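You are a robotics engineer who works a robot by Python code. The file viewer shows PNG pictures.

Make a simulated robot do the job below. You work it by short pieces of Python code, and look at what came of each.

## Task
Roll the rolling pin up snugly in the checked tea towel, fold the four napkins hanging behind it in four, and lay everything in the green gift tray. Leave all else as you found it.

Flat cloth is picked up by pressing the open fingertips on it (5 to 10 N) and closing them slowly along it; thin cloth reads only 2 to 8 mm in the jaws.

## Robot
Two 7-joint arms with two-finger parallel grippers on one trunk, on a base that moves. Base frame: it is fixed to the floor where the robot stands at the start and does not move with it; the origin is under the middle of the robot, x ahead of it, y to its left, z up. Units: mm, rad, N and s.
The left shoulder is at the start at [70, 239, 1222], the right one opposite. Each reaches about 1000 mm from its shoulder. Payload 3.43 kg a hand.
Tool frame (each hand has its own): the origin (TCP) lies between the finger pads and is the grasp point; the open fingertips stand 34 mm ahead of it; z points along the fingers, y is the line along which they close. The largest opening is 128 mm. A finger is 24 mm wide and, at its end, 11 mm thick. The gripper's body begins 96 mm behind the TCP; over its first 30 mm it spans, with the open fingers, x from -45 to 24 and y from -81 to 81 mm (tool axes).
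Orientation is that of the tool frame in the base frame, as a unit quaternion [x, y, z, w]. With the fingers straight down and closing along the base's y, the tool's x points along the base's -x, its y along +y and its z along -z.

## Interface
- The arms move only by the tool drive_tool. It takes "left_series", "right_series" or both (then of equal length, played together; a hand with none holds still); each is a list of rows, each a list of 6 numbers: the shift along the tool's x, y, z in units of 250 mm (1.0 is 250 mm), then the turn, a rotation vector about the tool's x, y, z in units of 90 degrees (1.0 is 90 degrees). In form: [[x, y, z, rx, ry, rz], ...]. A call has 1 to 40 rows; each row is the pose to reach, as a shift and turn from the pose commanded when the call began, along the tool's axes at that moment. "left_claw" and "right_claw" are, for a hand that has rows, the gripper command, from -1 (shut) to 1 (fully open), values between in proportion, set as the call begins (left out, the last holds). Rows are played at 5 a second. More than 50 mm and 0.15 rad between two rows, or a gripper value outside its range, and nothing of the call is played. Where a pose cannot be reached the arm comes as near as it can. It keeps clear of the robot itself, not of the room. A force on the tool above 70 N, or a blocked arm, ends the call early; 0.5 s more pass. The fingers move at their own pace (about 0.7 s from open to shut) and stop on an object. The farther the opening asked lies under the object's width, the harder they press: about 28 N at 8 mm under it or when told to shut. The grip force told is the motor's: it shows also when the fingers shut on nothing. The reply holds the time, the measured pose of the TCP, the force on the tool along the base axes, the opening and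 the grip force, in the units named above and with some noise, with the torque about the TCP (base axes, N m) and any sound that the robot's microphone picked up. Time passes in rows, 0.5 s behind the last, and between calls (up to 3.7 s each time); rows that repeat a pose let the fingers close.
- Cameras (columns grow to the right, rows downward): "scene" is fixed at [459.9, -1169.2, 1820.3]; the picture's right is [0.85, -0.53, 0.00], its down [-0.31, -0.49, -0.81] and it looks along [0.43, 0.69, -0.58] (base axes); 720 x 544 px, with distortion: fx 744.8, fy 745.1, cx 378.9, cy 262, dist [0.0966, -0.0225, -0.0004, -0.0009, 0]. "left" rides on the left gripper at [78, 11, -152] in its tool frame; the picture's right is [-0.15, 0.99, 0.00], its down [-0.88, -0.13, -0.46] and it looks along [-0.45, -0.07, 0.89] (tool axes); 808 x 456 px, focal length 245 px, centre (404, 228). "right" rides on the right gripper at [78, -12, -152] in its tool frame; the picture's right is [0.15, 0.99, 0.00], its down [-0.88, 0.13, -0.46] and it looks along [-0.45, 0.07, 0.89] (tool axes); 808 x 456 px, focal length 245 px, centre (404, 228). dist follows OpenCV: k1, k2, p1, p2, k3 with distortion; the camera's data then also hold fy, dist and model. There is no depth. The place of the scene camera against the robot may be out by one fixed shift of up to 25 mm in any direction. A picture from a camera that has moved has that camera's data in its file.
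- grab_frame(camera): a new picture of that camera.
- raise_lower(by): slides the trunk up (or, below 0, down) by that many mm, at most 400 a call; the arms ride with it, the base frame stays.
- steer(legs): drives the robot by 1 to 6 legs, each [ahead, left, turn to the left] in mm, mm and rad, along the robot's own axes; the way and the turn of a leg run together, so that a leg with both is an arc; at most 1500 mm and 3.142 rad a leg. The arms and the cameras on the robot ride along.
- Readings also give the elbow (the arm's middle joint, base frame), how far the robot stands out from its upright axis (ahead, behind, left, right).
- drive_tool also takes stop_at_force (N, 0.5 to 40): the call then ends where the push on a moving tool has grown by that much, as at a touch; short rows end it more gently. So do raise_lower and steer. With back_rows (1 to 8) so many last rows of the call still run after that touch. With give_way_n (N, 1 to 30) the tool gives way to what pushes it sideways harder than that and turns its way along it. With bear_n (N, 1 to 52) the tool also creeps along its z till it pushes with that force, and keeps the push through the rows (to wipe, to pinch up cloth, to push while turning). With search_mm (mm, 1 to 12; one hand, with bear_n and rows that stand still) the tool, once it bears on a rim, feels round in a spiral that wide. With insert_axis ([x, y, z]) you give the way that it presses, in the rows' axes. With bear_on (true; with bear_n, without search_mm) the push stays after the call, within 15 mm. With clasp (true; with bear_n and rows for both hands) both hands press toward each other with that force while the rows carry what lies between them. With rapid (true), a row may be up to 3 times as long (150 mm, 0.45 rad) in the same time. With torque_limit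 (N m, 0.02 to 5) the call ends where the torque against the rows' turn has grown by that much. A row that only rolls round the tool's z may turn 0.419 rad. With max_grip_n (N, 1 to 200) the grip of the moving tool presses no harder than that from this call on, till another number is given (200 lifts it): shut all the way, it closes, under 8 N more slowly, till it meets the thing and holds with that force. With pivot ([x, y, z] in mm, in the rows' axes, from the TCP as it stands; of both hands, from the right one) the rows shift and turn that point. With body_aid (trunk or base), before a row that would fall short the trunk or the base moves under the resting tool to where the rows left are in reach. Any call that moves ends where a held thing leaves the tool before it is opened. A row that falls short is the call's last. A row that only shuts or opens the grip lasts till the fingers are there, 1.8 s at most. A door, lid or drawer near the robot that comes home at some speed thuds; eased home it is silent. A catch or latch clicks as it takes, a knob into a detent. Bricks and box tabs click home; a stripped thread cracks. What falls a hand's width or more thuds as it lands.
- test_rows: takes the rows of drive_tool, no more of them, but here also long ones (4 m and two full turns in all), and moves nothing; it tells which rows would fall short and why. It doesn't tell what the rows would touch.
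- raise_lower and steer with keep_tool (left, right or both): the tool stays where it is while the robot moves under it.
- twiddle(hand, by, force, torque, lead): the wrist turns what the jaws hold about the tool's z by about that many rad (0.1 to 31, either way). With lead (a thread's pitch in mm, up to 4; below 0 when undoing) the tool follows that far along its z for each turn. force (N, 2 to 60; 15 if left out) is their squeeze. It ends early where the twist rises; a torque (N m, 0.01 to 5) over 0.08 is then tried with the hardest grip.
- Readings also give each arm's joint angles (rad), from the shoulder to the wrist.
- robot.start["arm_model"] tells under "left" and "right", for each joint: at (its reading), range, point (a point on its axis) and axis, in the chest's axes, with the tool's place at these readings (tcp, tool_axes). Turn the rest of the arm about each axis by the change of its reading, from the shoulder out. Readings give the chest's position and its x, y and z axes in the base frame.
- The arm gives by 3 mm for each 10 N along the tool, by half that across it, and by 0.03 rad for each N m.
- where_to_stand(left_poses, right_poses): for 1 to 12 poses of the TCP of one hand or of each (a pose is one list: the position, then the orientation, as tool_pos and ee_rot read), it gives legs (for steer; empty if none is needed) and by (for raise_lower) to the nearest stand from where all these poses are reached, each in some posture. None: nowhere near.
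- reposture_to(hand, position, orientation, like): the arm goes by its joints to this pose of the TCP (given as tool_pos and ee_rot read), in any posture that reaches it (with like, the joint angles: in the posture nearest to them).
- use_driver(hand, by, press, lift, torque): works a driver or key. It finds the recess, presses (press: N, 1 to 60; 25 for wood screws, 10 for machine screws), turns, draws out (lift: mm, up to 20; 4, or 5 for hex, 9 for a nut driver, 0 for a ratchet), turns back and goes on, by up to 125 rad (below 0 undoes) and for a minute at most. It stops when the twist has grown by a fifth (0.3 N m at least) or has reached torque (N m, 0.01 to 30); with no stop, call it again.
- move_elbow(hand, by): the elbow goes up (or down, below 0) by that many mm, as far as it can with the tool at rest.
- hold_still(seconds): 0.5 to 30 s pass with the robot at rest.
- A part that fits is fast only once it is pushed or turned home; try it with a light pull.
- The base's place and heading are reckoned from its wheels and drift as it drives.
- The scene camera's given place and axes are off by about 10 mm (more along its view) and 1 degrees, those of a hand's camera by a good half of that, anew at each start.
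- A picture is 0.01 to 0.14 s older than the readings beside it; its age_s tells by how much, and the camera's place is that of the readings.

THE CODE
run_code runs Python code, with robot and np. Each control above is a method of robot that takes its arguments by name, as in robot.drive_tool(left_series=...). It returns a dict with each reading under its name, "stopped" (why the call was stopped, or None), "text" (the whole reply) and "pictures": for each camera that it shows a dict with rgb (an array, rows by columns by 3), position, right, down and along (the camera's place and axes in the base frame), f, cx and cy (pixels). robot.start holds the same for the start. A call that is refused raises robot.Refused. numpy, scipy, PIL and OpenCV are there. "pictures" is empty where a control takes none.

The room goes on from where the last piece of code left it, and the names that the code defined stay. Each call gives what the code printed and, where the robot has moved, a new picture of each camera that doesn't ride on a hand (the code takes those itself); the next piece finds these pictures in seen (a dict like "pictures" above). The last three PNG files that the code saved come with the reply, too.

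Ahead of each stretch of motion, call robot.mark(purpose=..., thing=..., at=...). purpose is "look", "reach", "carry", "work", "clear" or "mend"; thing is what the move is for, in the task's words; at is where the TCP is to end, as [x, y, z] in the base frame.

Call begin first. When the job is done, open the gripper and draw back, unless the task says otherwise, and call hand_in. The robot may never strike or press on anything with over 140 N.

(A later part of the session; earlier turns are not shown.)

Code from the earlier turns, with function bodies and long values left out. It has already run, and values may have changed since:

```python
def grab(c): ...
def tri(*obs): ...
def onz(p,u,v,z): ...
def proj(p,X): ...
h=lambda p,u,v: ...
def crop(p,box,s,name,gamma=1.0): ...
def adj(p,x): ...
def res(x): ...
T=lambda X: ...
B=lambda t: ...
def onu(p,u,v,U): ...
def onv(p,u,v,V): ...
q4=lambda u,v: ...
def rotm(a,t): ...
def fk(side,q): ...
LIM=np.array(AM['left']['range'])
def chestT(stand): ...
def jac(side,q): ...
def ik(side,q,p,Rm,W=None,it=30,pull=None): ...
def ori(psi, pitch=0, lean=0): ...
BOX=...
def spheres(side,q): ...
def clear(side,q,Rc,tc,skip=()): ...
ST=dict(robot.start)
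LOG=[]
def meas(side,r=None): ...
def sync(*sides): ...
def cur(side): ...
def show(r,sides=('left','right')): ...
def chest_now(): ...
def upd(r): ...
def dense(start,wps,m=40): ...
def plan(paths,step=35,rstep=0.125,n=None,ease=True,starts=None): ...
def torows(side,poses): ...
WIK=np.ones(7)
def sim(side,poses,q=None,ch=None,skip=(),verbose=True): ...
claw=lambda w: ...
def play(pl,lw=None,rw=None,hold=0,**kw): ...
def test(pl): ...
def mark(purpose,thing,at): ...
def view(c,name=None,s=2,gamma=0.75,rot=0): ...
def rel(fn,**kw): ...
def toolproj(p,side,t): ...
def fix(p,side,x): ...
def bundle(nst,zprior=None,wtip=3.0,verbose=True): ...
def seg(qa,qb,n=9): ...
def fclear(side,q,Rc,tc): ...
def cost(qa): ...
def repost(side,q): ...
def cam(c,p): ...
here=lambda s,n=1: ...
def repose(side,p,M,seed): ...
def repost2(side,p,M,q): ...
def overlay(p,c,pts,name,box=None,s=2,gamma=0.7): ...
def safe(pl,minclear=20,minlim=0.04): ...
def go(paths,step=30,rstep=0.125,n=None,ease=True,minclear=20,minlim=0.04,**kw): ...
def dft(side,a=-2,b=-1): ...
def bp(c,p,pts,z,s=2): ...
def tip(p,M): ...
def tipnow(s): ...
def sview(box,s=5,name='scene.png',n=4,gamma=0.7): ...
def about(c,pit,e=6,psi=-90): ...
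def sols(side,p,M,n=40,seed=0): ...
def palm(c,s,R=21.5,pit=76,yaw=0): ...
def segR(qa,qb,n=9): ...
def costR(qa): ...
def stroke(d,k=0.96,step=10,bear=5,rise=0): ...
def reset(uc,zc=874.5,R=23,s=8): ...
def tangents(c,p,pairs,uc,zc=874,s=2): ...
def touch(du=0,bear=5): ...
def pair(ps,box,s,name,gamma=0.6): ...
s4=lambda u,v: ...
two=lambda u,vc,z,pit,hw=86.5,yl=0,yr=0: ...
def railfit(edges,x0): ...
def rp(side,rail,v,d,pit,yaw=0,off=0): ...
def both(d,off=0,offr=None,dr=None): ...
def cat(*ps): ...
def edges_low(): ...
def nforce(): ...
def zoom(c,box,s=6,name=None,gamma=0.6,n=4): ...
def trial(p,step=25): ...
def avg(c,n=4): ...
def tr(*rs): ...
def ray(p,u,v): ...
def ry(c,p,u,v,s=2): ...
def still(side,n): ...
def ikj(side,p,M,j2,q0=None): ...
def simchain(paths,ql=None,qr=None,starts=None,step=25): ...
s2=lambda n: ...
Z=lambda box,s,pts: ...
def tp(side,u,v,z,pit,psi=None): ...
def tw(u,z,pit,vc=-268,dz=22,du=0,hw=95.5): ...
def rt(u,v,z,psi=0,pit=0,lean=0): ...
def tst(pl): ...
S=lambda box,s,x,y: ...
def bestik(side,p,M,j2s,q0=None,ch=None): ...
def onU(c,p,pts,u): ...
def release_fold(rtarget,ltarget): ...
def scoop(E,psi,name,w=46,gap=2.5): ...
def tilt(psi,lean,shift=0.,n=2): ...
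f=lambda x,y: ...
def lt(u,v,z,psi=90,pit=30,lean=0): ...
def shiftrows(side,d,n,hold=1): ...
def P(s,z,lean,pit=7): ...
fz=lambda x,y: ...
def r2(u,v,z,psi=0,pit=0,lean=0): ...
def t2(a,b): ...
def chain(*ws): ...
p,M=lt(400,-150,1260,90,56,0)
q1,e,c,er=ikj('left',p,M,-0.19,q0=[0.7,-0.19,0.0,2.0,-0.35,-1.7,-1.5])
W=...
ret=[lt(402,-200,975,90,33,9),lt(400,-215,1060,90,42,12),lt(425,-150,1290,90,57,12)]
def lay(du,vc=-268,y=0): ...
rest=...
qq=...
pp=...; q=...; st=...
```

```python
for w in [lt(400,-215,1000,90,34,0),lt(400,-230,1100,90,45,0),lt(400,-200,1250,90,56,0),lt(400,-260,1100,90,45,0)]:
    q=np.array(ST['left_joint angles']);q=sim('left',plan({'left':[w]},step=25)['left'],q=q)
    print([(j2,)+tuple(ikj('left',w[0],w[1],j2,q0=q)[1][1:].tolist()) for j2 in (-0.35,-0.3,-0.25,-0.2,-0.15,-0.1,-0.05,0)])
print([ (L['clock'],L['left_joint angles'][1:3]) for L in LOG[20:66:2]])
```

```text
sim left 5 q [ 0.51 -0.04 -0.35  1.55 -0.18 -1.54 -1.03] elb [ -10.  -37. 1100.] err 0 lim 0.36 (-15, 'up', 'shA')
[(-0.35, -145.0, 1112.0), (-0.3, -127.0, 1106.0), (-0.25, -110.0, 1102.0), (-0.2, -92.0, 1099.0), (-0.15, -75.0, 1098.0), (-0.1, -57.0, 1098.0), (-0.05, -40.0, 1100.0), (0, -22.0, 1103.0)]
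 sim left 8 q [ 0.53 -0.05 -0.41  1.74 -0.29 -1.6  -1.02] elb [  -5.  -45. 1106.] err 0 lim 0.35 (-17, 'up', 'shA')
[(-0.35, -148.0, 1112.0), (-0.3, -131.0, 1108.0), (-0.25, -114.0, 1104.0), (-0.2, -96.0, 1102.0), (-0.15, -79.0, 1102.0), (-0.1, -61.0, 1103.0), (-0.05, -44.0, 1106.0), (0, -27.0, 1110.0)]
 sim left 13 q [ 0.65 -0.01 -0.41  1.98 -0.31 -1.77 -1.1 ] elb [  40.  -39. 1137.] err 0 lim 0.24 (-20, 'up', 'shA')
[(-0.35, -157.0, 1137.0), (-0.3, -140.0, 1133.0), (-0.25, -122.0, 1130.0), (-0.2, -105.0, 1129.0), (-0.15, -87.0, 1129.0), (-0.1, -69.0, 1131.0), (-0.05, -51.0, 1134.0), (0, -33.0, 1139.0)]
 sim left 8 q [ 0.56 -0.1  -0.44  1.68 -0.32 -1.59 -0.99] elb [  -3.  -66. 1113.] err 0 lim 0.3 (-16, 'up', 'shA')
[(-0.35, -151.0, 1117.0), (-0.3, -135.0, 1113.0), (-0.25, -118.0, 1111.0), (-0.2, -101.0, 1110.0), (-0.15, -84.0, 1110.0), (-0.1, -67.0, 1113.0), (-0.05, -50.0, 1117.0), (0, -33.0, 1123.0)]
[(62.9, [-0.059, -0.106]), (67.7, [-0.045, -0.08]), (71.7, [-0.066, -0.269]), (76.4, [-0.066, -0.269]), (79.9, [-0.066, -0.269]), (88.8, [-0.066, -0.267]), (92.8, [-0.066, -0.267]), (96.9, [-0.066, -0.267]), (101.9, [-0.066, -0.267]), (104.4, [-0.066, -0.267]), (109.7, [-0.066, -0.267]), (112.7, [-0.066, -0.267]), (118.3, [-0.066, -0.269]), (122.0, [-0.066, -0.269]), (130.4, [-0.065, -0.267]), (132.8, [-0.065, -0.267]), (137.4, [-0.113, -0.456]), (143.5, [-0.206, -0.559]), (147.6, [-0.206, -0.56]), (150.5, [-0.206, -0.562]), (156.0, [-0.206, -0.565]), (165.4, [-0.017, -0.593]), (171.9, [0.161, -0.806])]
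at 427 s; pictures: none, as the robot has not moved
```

```python
mark('mend','left arm off the shelf',(376,-255,1124))
W={'left':[lt(402,-205,985,90,34,2),lt(400,-255,1100,90,45,0)],'right':[r2(305,-680,1010,-30,24,-2),r2(335,-600,1115,-52,36,0)]}
pl=plan(W,step=24);print(safe(pl,-30,0.04))
if safe(pl,-21,0.04):
    r=play(pl,lw=40,rw=40,max_grip_n=200)
    if not r['stopped']:
        print(clear('left',np.array(ST['left_joint angles']),*chest_now(),skip=('napk',)))
```

```text
sim left 10 q [ 0.55 -0.09 -0.43  1.7  -0.32 -1.59 -0.99] elb [  -3.  -62. 1111.] err 0.0 lim 0.31 (-14, 'up', 'shA')
 sim right 10 q [ 1.13  0.5  -1.2   1.56  0.54 -1.72 -1.59] elb [ -32. -677. 1300.] err 0.0 lim 0.29 (103, 'up', 'rwall')
True
 sim left 10 q [ 0.55 -0.09 -0.43  1.7  -0.32 -1.59 -0.99] elb [  -3.  -62. 1111.] err 0.0 lim 0.31 (-14, 'up', 'shA')
 sim right 10 q [ 1.13  0.5  -1.2   1.56  0.54 -1.72 -1.59] elb [ -32. -677. 1300.] err 0.0 lim 0.29 (103, 'up', 'rwall')
t 430.6 stopped: None {}
  left p [ 376.8 -253.1 1123.7] z [ 0.71  0.   -0.71] F [-1.9 -0.6 -1.2] w 40.0 g 0.1 elb [  -3.  -57. 1110.] q [ 0.55 -0.08 -0.44  1.72 -0.31 -1.61 -0.98] (40, 'up', 'shA')
  right p [ 323.3 -583.6 1141.6] z [ 0.36 -0.46 -0.81] F [ 0.8 -0.5 -0.6] w 39.8 g 0.0 elb [ -35. -677. 1300.] q [ 1.12  0.5  -1.19  1.58  0.54 -1.74 -1.59] (146, 'body', 'napk')
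(40, 'up', 'shA')
at 431 s; pictures: scene
```

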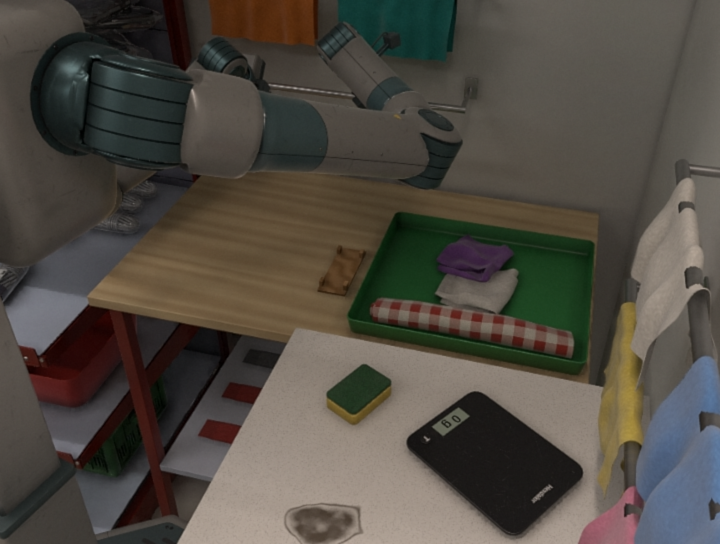

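```python
r=rel(robot.move_elbow,hand='left',by=-5)
print([l for l in r['text'].split('\n') if 'elbow' in l or 'stop' in l])
```

```text
t 431.0 stopped: None {}
  left p [ 376.9 -253.1 1123.9] z [ 0.71  0.   -0.71] F [-2.1 -0.4 -1. ] w 40.0 g 0.0 elb [  -3.  -57. 1110.] q [ 0.55 -0.08 -0.44  1.72 -0.31 -1.61 -0.98] (40, 'up', 'shA')
  right p [ 323.3 -583.5 1141.5] z [ 0.36 -0.46 -0.81] F [ 0.9 -0.5 -0.5] w 39.8 g 0.0 elb [ -35. -677. 1300.] q [ 1.12  0.5  -1.19  1.58  0.54 -1.73 -1.59] (146, 'body', 'napk')
 base [-353. -175.    0.] -13.0 chest [-349. -175. 1458.] [-938.0, 2.0]
['left_elbow: [626.0, 108.0, 1110.0]', 'right_elbow: [1022.0, -370.0, 1300.0]', 'stops so far: 2']
at 431 s; pictures: scene
```

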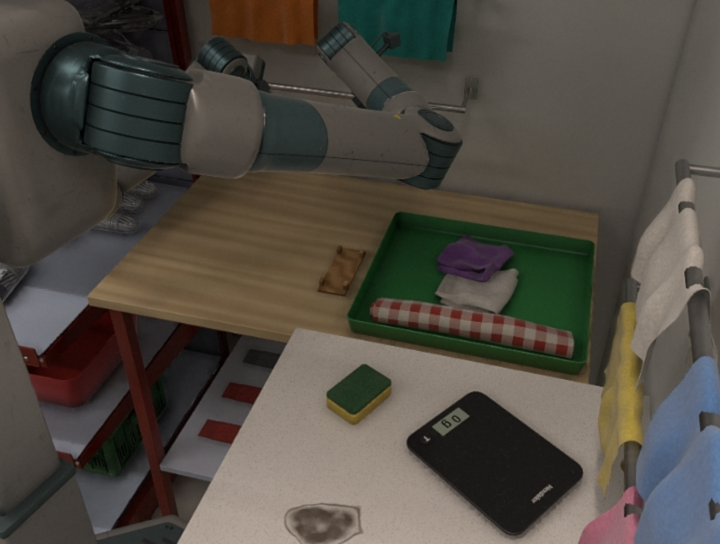

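```python
NP=dict(rail=(545,1350),vl=-100,vr=-292,pit=62,yl=0,yr=0)
pl_=view('left');pr_=view('right');ps_=sview((0,0,720,544),2)
print(cur('left')[0],cur('right')[0]); print(BOX)
print(ST['left_joint angles'],ST['right_joint angles'])
```

```text
[ 376.92671968 -253.12615381 1123.9       ] [ 323.25027886 -583.47955504 1141.5       ]
{'shA': ([-5, 45, 1080], [620, 1200, 1125]), 'brA': ([150, 45, 1020], [620, 60, 1125]), 'shB': ([-5, 45, 1400], [620, 1200, 1700]), 'brB': ([200, 45, 1340], [620, 60, 1400]), 'pile': ([200, 105, 1120], [620, 1200, 1400]), 'low': ([-125, 45, 0], [620, 1200, 800]), 'lowst': ([100, 80, 0], [620, 1200, 920]), 'post': ([560, 5, 0], [630, 60, 2000]), 'counter': ([-2000, -1030, 0], [-41, -469, 911]), 'table': ([0, -1000, 820], [613, 0, 858]), 'wall': ([625, -1100, 0], [700, 1200, 2500]), 'rwall': ([-2000, -1200, 1000], [0, -900, 2000]), 'glass': ([-620, -990, 900], [-470, -850, 1200]), 'napk': ([490, -690, 975], [625, -10, 1370]), 'tray': ([25, -995, 858], [420, -545, 900])}
[0.548, -0.08, -0.44, 1.717, -0.314, -1.607, -0.983] [1.121, 0.504, -1.189, 1.583, 0.539, -1.733, -1.588]
at 431 s; pictures: left.png, right.png, scene.png
```

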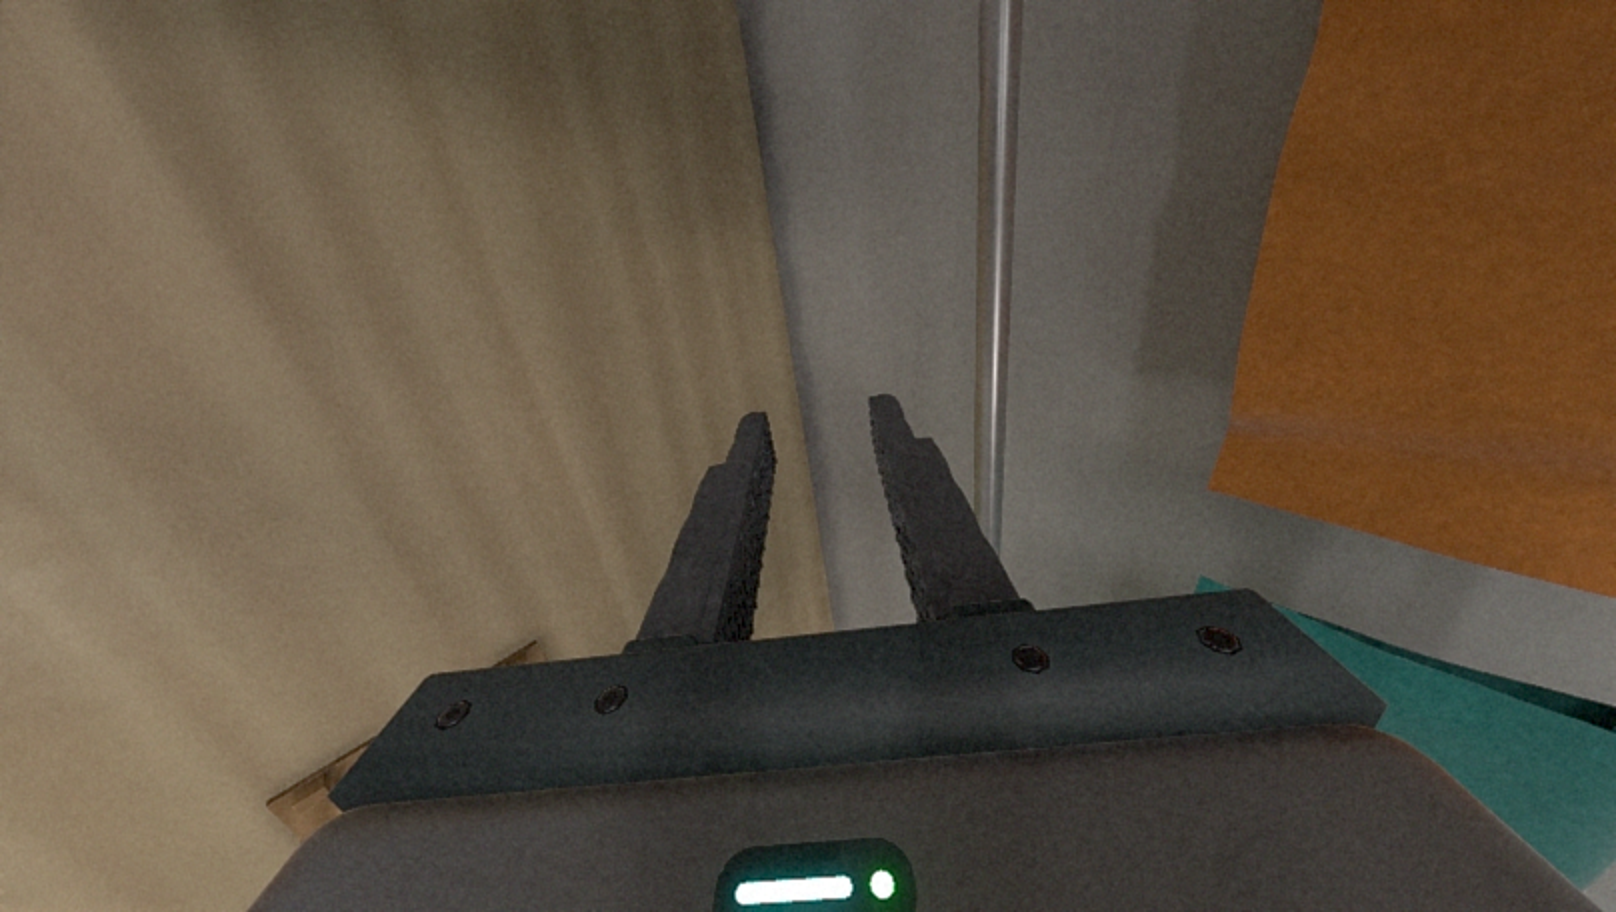

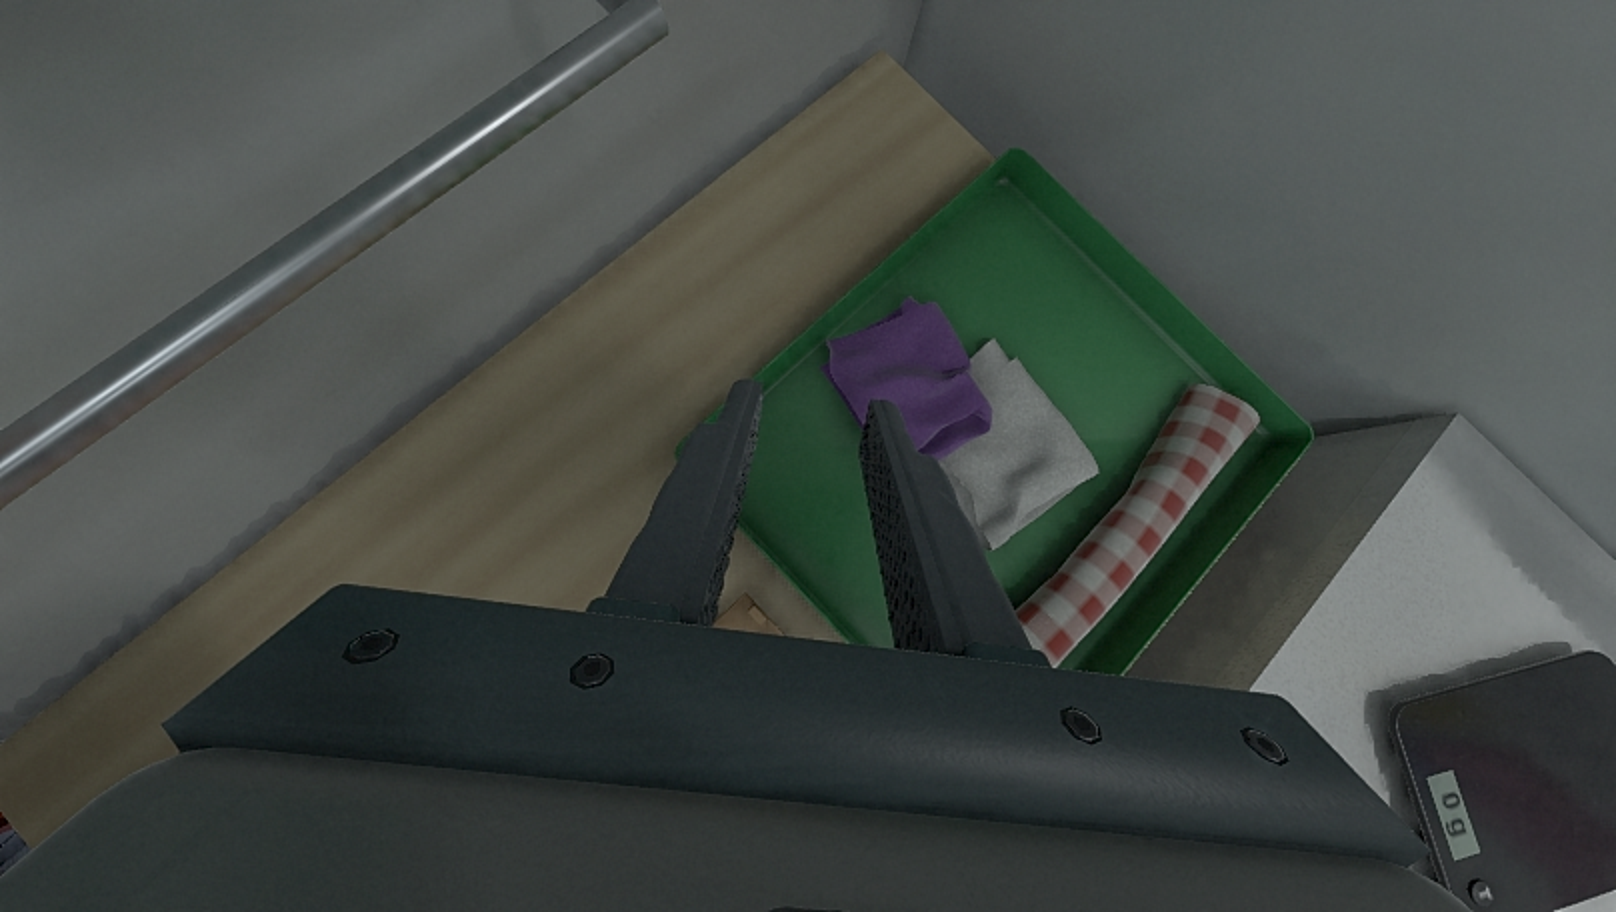

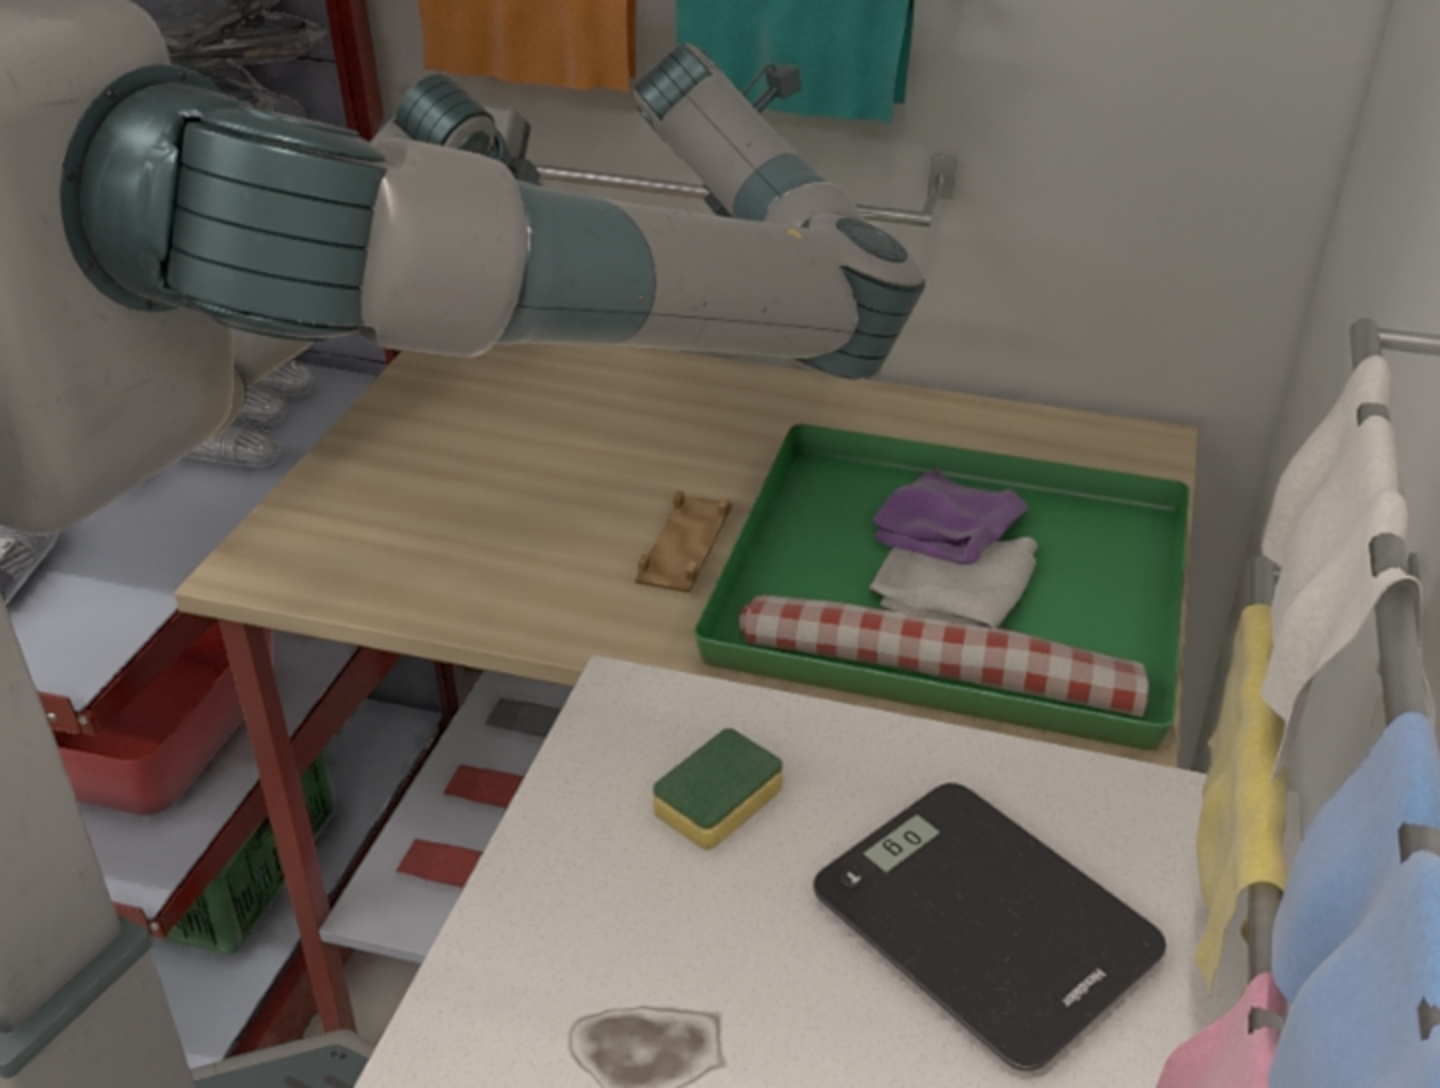

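```python
print(WIK)
w={'left':[lt(420,-215,1270,90,54),both(-60,0)['left'][0]],'right':[r2(390,-440,1270,-80,50,0),both(-60,0)['right'][0]]}
pl=plan(w,step=32)
print(safe(pl,10))
q=np.array(ST['left_joint angles'])
for p,M in pl['left']:
    q=sim('left',[(p,M)],q=q,skip=('napk',))
qa=sim('left',plan(both(12,0),starts={s:pl[s][-1] for s in pl})['left'],q=q,skip=('napk',))
```

```text
[1. 1. 1. 1. 1. 1. 1.]
 sim left 19 q [ 0.89  0.12 -0.21  1.88 -0.12 -1.72 -1.25] elb [ 120.   11. 1215.] err 0.0 lim 0.21 (21, 'up', 'shB')
 sim right 19 q [ 1.4   0.15 -1.18  1.49  0.45 -1.31 -0.57] elb [  65. -551. 1397.] err 6.7 lim 0.0 (173, 'body', 'wall')
left hand would fall short: row 7, 8, 9 (row 7: the arm would meet the other arm; short by 14.0 mm and 0.017 rad; another posture of the arm reaches the last pose; with body_aid the robot looks for a place from which the rows are in reach)
False
 sim left 1 q [ 0.56 -0.08 -0.44  1.71 -0.31 -1.61 -0.99] elb [   3.  -58. 1114.] err 0 lim 0.32 (41, 'up', 'shA')
 sim left 1 q [ 0.58 -0.08 -0.43  1.75 -0.31 -1.64 -1.01] elb [  10.  -58. 1119.] err 0 lim 0.33 (40, 'up', 'shA')
 sim left 1 q [ 0.61 -0.07 -0.43  1.78 -0.31 -1.67 -1.02] elb [  18.  -57. 1125.] err 0 lim 0.33 (40, 'up', 'shA')
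 sim left 1 q [ 0.63 -0.07 -0.42  1.81 -0.31 -1.7  -1.04] elb [  27.  -57. 1131.] err 0 lim 0.31 (40, 'up', 'shA')
 sim left 1 q [ 0.66 -0.06 -0.41  1.83 -0.3  -1.72 -1.06] elb [  36.  -57. 1138.] err 0 lim 0.28 (41, 'up', 'shA')
 sim left 1 q [ 0.68 -0.06 -0.41  1.85 -0.3  -1.75 -1.08] elb [  45.  -57. 1146.] err 0 lim 0.26 (42, 'up', 'shA')
 sim left 1 q [ 0.71 -0.05 -0.4   1.87 -0.3  -1.77 -1.09] elb [  54.  -57. 1155.] err 0 lim 0.23 (44, 'up', 'shA')
 sim left 1 q [ 0.74 -0.05 -0.39  1.89 -0.29 -1.79 -1.11] elb [  64.  -57. 1164.] err 0 lim 0.21 (47, 'up', 'shA')
 sim left 1 q [ 0.76 -0.03 -0.38  1.9  -0.28 -1.79 -1.12] elb [  70.  -50. 1168.] err 0 lim 0.22 (43, 'up', 'shA')
 sim left 1 q [ 0.77 -0.01 -0.36  1.9  -0.26 -1.79 -1.14] elb [  76.  -44. 1172.] err 0 lim 0.22 (39, 'up', 'shA')
 sim left 1 q [ 0.78  0.   -0.34  1.9  -0.24 -1.78 -1.15] elb [  81.  -38. 1177.] err 0 lim 0.22 (35, 'up', 'shA')
 sim left 1 q [ 0.8   0.02 -0.32  1.91 -0.23 -1.78 -1.16] elb [  87.  -31. 1181.] err 0 lim 0.23 (33, 'up', 'shA')
 sim left 1 q [ 0.81  0.03 -0.31  1.91 -0.21 -1.77 -1.18] elb [  93.  -25. 1186.] err 0 lim 0.24 (31, 'up', 'shA')
 sim left 1 q [ 0.83  0.05 -0.29  1.9  -0.19 -1.76 -1.19] elb [  98.  -18. 1191.] err 0 lim 0.24 (29, 'up', 'shA')
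 sim left 1 q [ 0.84  0.07 -0.27  1.9  -0.18 -1.76 -1.2 ] elb [ 103.  -12. 1196.] err 0 lim 0.25 (29, 'up', 'shA')
 sim left 1 q [ 0.85  0.08 -0.25  1.9  -0.16 -1.75 -1.22] elb [ 108.   -5. 1201.] err 0 lim 0.26 (29, 'up', 'shA')
 sim left 1 q [ 0.87  0.1  -0.24  1.89 -0.14 -1.74 -1.23] elb [ 113.    1. 1206.] err 0 lim 0.27 (28, 'up', 'shB')
 sim left 1 q [ 0.88  0.12 -0.22  1.88 -0.12 -1.73 -1.24] elb [ 118.    8. 1212.] err 0 lim 0.28 (23, 'up', 'shB')
 sim left 1 q [ 0.89  0.12 -0.21  1.88 -0.12 -1.72 -1.25] elb [ 120.   11. 1215.] err 0 lim 0.29 (21, 'up', 'shB')
 sim left 4 q [ 0.9   0.13 -0.2   1.66 -0.1  -1.51 -1.23] elb [ 123.   14. 1219.] err 0 lim 0.32 (19, 'up', 'shB')
at 431 s; pictures: scene
```

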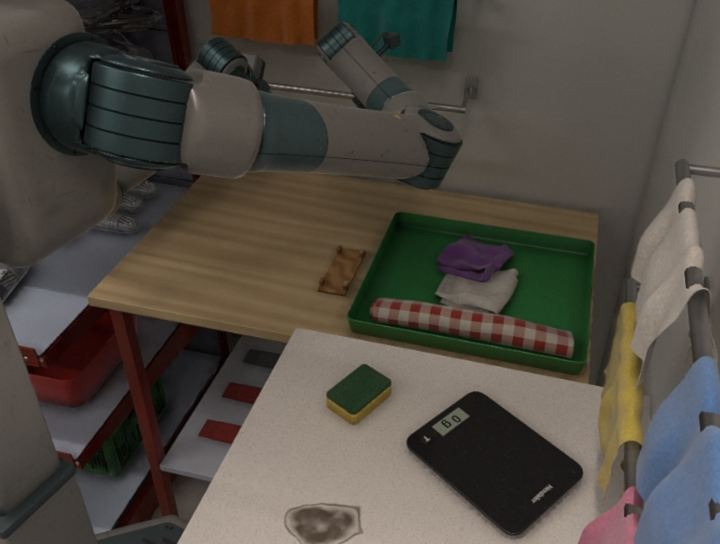

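```python
print(LIM.round(2))
w={'left':[lt(425,-200,1270,90,54),both(-60,0)['left'][0]],'right':[r2(385,-500,1275,-75,48,0),both(-60,0)['right'][0]]}
pl=plan(w,step=32)
print(safe(pl,10))
print(both(-60,0))
```

```text
[[-1.15  2.97]
 [-0.4   2.57]
 [-2.57  2.57]
 [ 0.03  2.51]
 [-2.86  2.86]
 [-2.01  2.01]
 [-3.    3.  ]]
 sim left 18 q [ 0.89  0.13 -0.22  1.88 -0.11 -1.72 -1.24] elb [ 120.   12. 1215.] err 0.0 lim 0.22 (21, 'up', 'shB')
 sim right 18 q [ 1.34  0.13 -1.08  1.49  0.4  -1.34 -0.65] elb [  65. -541. 1375.] err 6.3 lim 0.0 (172, 'up', 'rwall')
False
{'left': [(array([ 462.00292627, -100.        , 1394.1303269 ]), array([[ 0.        ,  0.46947156,  0.88294759],
       [ 1.        , -0.        ,  0.        ],
       [ 0.        ,  0.88294759, -0.46947156]]))], 'right': [(array([ 462.00292627, -292.        , 1394.1303269 ]), array([[ 0.        , -0.46947156,  0.88294759],
       [-1.        , -0.        ,  0.        ],
       [ 0.        , -0.88294759, -0.46947156]]))]}
at 431 s; pictures: scene
```

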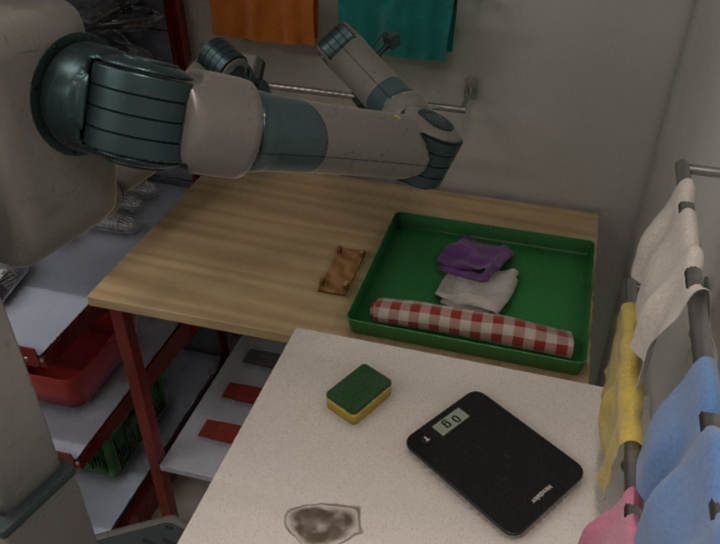

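```python
w={'left':[lt(425,-200,1270,90,54),both(-60,0)['left'][0]],'right':[r2(405,-495,1270,-75,57,0),both(-60,0)['right'][0]]}
w['right'][0]=rt(410,-490,1265,-78,57,0)
pl=plan(w,step=32)
ok=safe(pl,15);print(ok)
if ok:
    mark('reach','orange napkin',both(-60,0)['left'][0][0])
    play(pl,lw=40,rw=40,stop_at_force=None) if False else play(pl,lw=40,rw=40)
    print(ST['left_joint angles'],T(ST['left_elbow']) if 'left_elbow' in ST else [k for k in ST])
    print(clear('left',np.array(ST['left_joint angles']),*chest_now(),skip=('napk',)))
    pl_=view('left');pr_=view('right')
```

```text
sim left 17 q [ 0.89  0.13 -0.22  1.88 -0.11 -1.72 -1.24] elb [ 120.   12. 1215.] err 0.0 lim 0.22 (21, 'up', 'shB')
 sim right 17 q [ 1.2   0.03 -0.84  1.49  0.25 -1.41 -0.86] elb [  60. -501. 1322.] err 0.0 lim 0.31 (150, 'up', 'rwall')
True
t 435.8 stopped: None {}
  left p [ 461.   -99.8 1393.8] z [ 0.88 -0.   -0.47] F [-1.1  0.4 -0.8] w 40.0 g 0.1 elb [ 119.   10. 1214.] q [ 0.89  0.12 -0.21  1.9  -0.12 -1.74 -1.25] (21, 'up', 'shB')
  right p [ 461.4 -291.  1393.9] z [ 0.88 -0.01 -0.47] F [ 0.2 -0.7 -0.6] w 39.8 g 0.0 elb [  59. -502. 1324.] q [ 1.2   0.03 -0.85  1.52  0.25 -1.43 -0.84] (129, 'body', 'napk')
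[0.888, 0.119, -0.206, 1.904, -0.115, -1.742, -1.255] [ 119.25084114    9.91489169 1214.        ]
(21, 'up', 'shB')
at 436 s; pictures: scene, left.png, right.png
```

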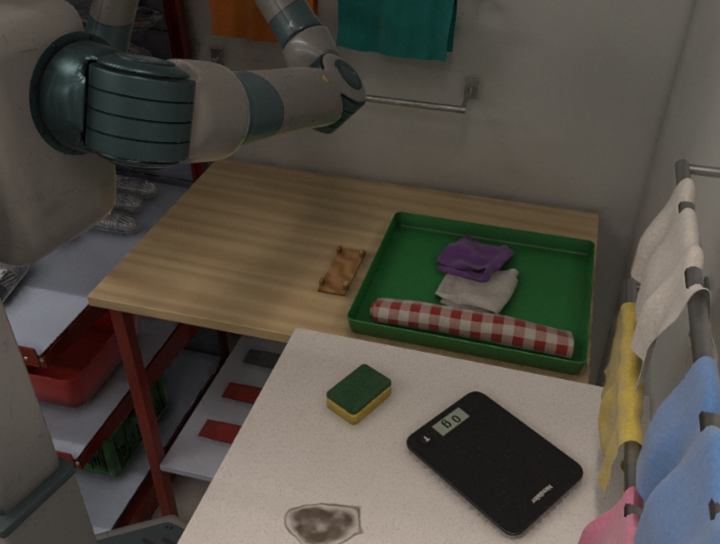

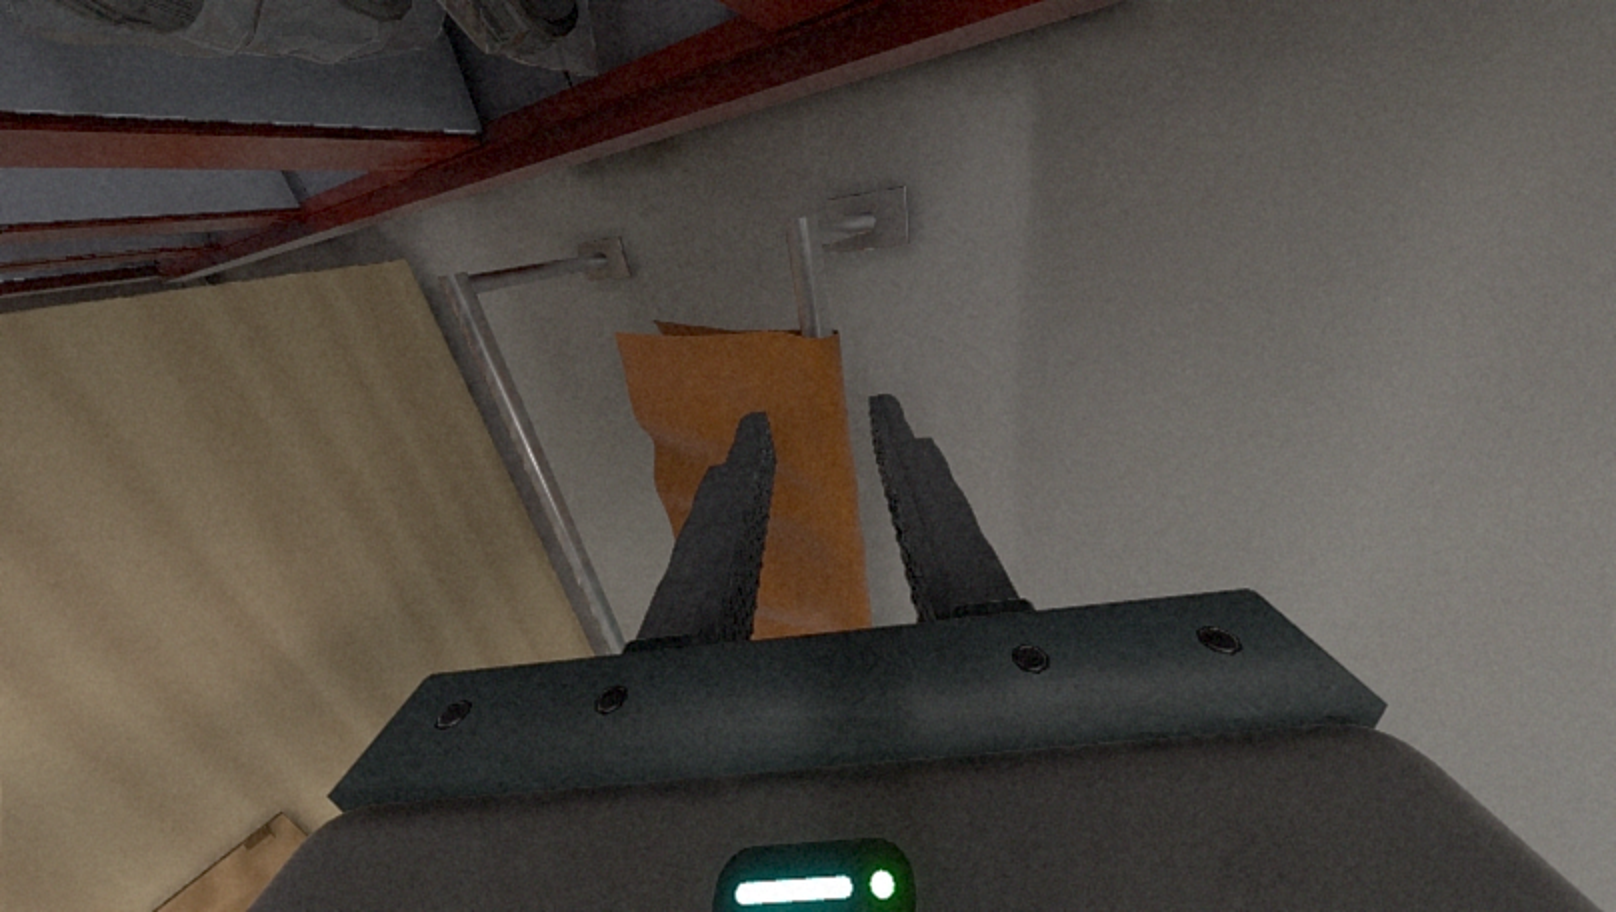

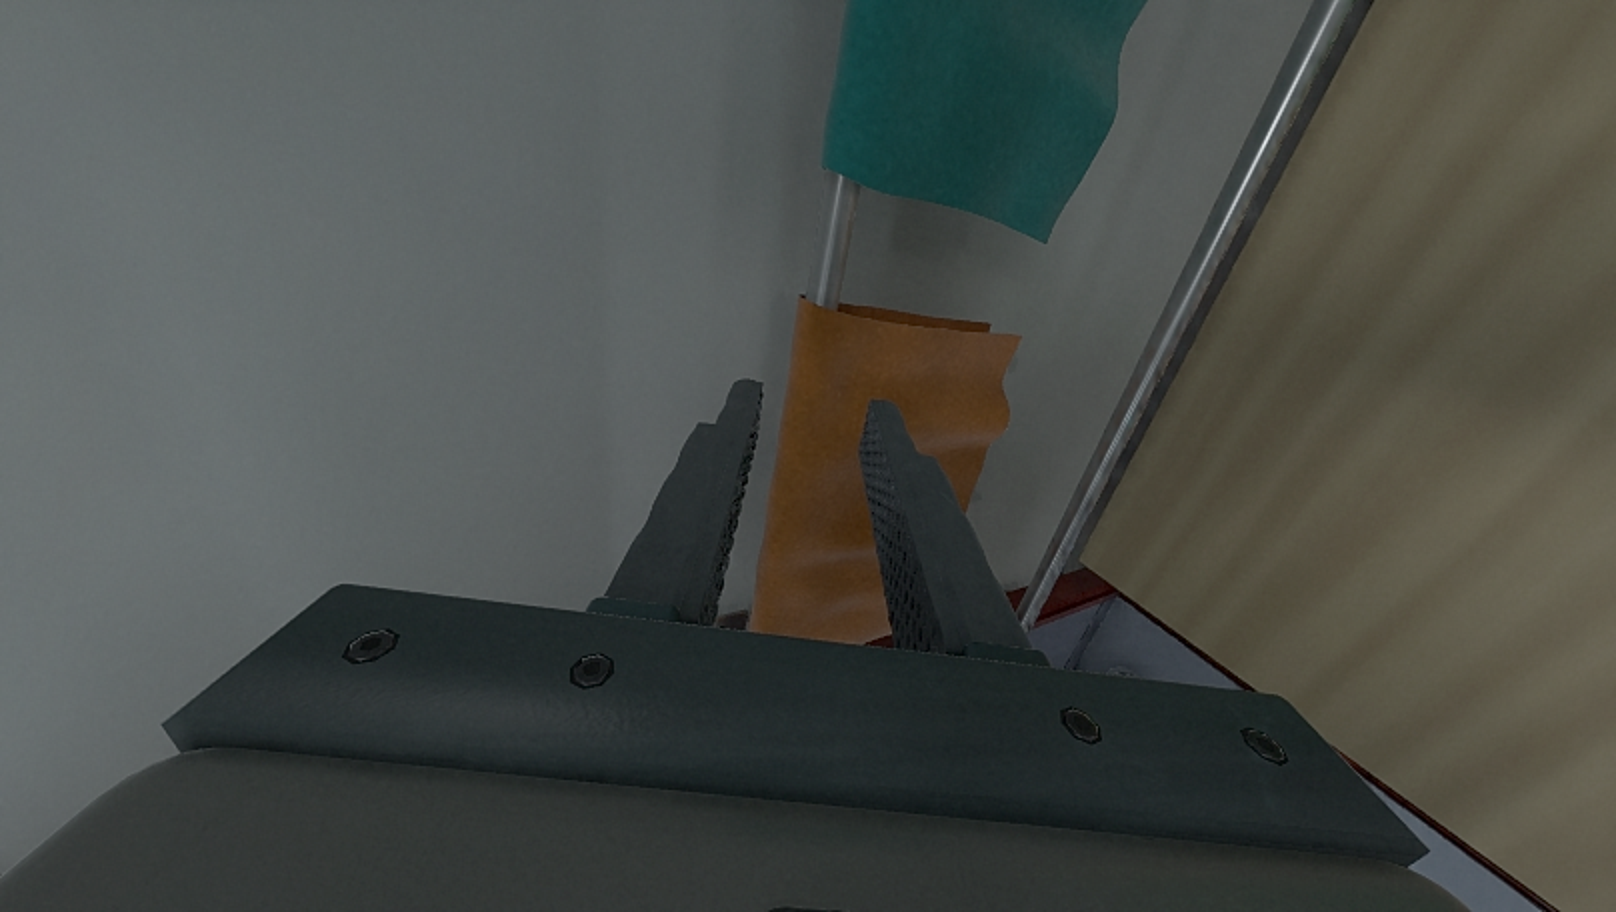

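```python
for u in (540,545,550):
    print(u,'L rail',onU('left',pl_,[(799,232),(810,328)],u).tolist(),'R rail',onU('right',pr_,[(844,185),(823,298)],u).tolist())
print('L edge',onU('left',pl_,[(815,338),(616,333)],535).tolist(),onU('left',pl_,[(655,321)],556).tolist())
print('R edge',onU('right',pr_,[(820,307),(1022,336),(835,173),(1047,243)],535).tolist(),onU('right',pr_,[(990,324)],556).tolist())
zoom('left',(560,180,960,480),6,'lz.png');zoom('right',(740,140,1140,440),6,'rz.png')
```

```text
540 L rail [[540.0, -27.2, 1352.7], [540.0, -70.1, 1351.2]] R rail [[540.0, -373.7, 1353.3], [540.0, -328.0, 1354.1]]
545 L rail [[545.0, -27.4, 1349.9], [545.0, -71.3, 1348.3]] R rail [[545.0, -374.0, 1350.3], [545.0, -327.1, 1351.2]]
550 L rail [[550.0, -27.6, 1347.0], [550.0, -72.5, 1345.4]] R rail [[550.0, -374.2, 1347.3], [550.0, -326.2, 1348.2]]
L edge [[535.0, -73.7, 1356.0], [535.0, -68.2, 1218.4]] [[556.0, -66.5, 1231.5]]
R edge [[535.0, -324.7, 1357.9], [535.0, -316.7, 1218.7], [535.0, -376.7, 1361.4], [535.0, -366.7, 1225.3]] [[556.0, -317.8, 1224.0]]
at 436 s; pictures: lz.png, rz.png
```

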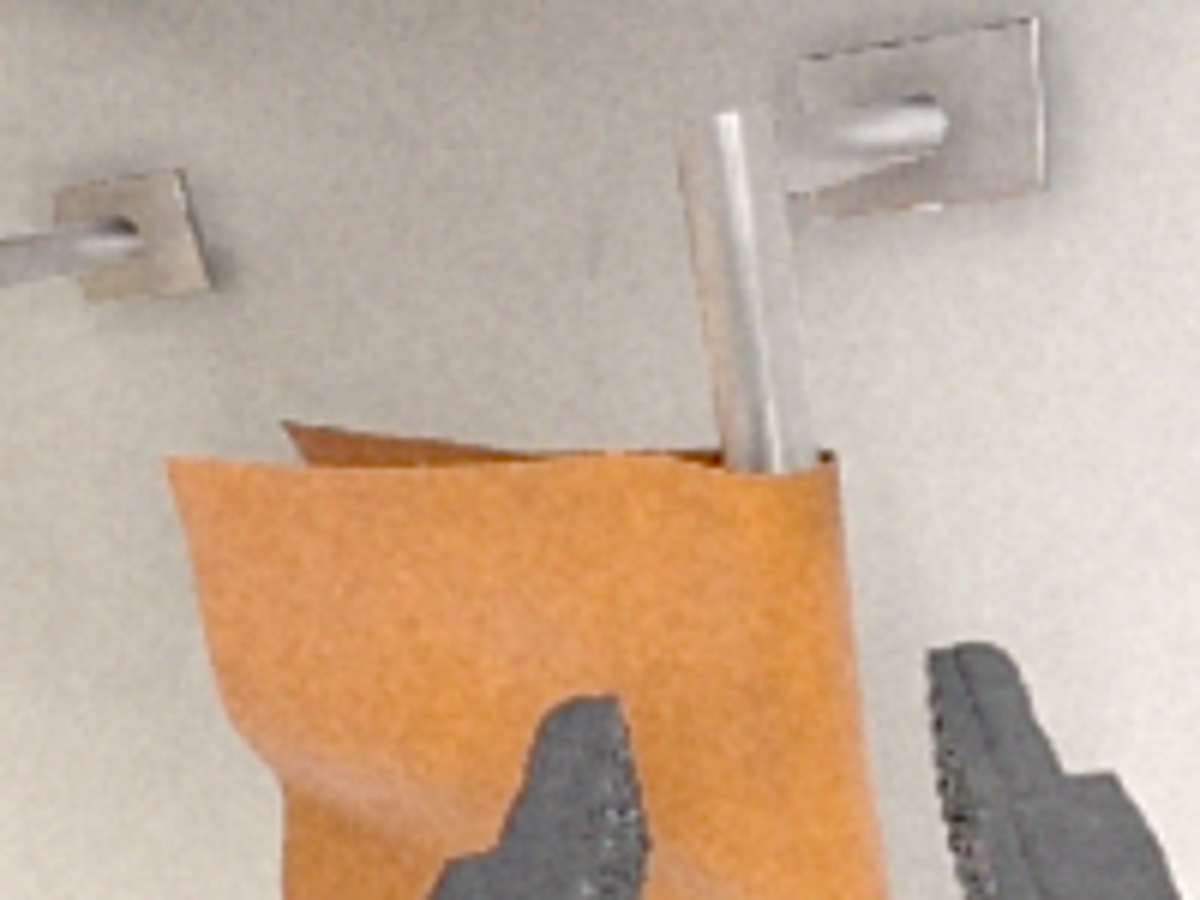

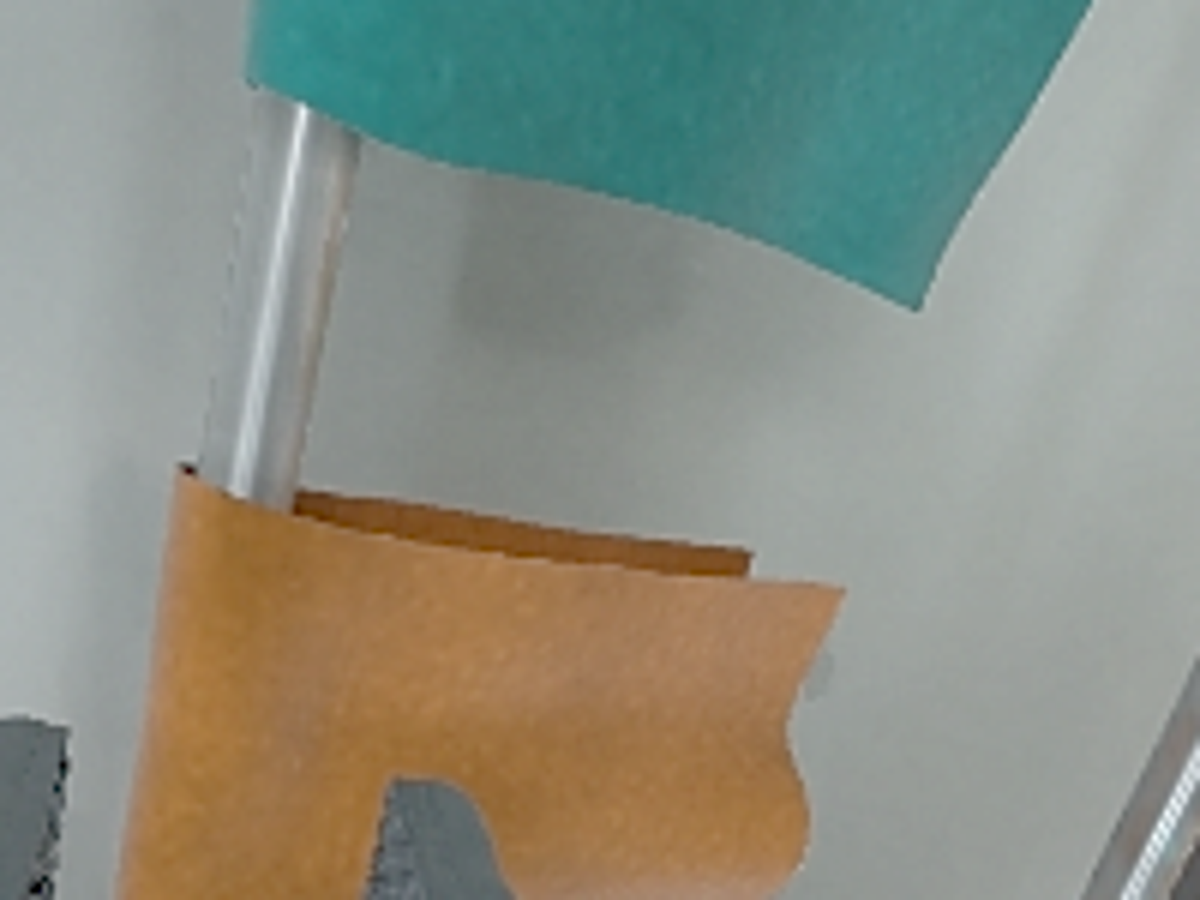

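```python
NP=dict(rail=(545,1349.5),vl=-103,vr=-295,pit=62,yl=0,yr=0)
F0={s:np.array(ST[s+'_contact_force']) for s in('left','right')}
mark('reach','orange napkin',both(12,0)['left'][0][0])
go(both(12,0),step=16,minclear=15,lw=40,rw=40)
nforce()
pl_=zoom('left',(600,220,1040,560),5,'lz.png');pr_=zoom('right',(600,220,1040,560),5,'rz.png')
```

```text
sim left 6 q [ 0.9   0.12 -0.21  1.66 -0.11 -1.51 -1.23] elb [ 123.   11. 1218.] err 0.0 lim 0.31 (19, 'up', 'shB')
 sim right 6 q [ 1.22 -0.03 -0.86  1.21  0.25 -1.19 -0.89] elb [  68. -477. 1333.] err 0.0 lim 0.38 (149, 'body', 'wall')
t 437.7 stopped: None {}
  left p [ 525.  -102.2 1359.8] z [ 0.88 -0.   -0.47] F [-1.8  0.2 -0.6] w 40.0 g 0.1 elb [ 122.   14. 1217.] q [ 0.9   0.13 -0.21  1.69 -0.1  -1.52 -1.23] (19, 'up', 'shB')
  right p [ 524.3 -293.8 1359.9] z [ 0.88 -0.01 -0.47] F [ 0.2 -1.1 -0.3] w 39.8 g 0.0 elb [  66. -480. 1332.] q [ 1.22 -0.02 -0.86  1.24  0.24 -1.22 -0.88] (58, 'body', 'napk')
   left d 11.5 off -0.2 F along -0.8 F up -0.2 w 40.0 g 0.1
   right d 10.9 off -0.5 F along -0.1 F up 0.3 w 39.8 g 0.0
at 439 s; pictures: scene, lz.png, rz.png
```

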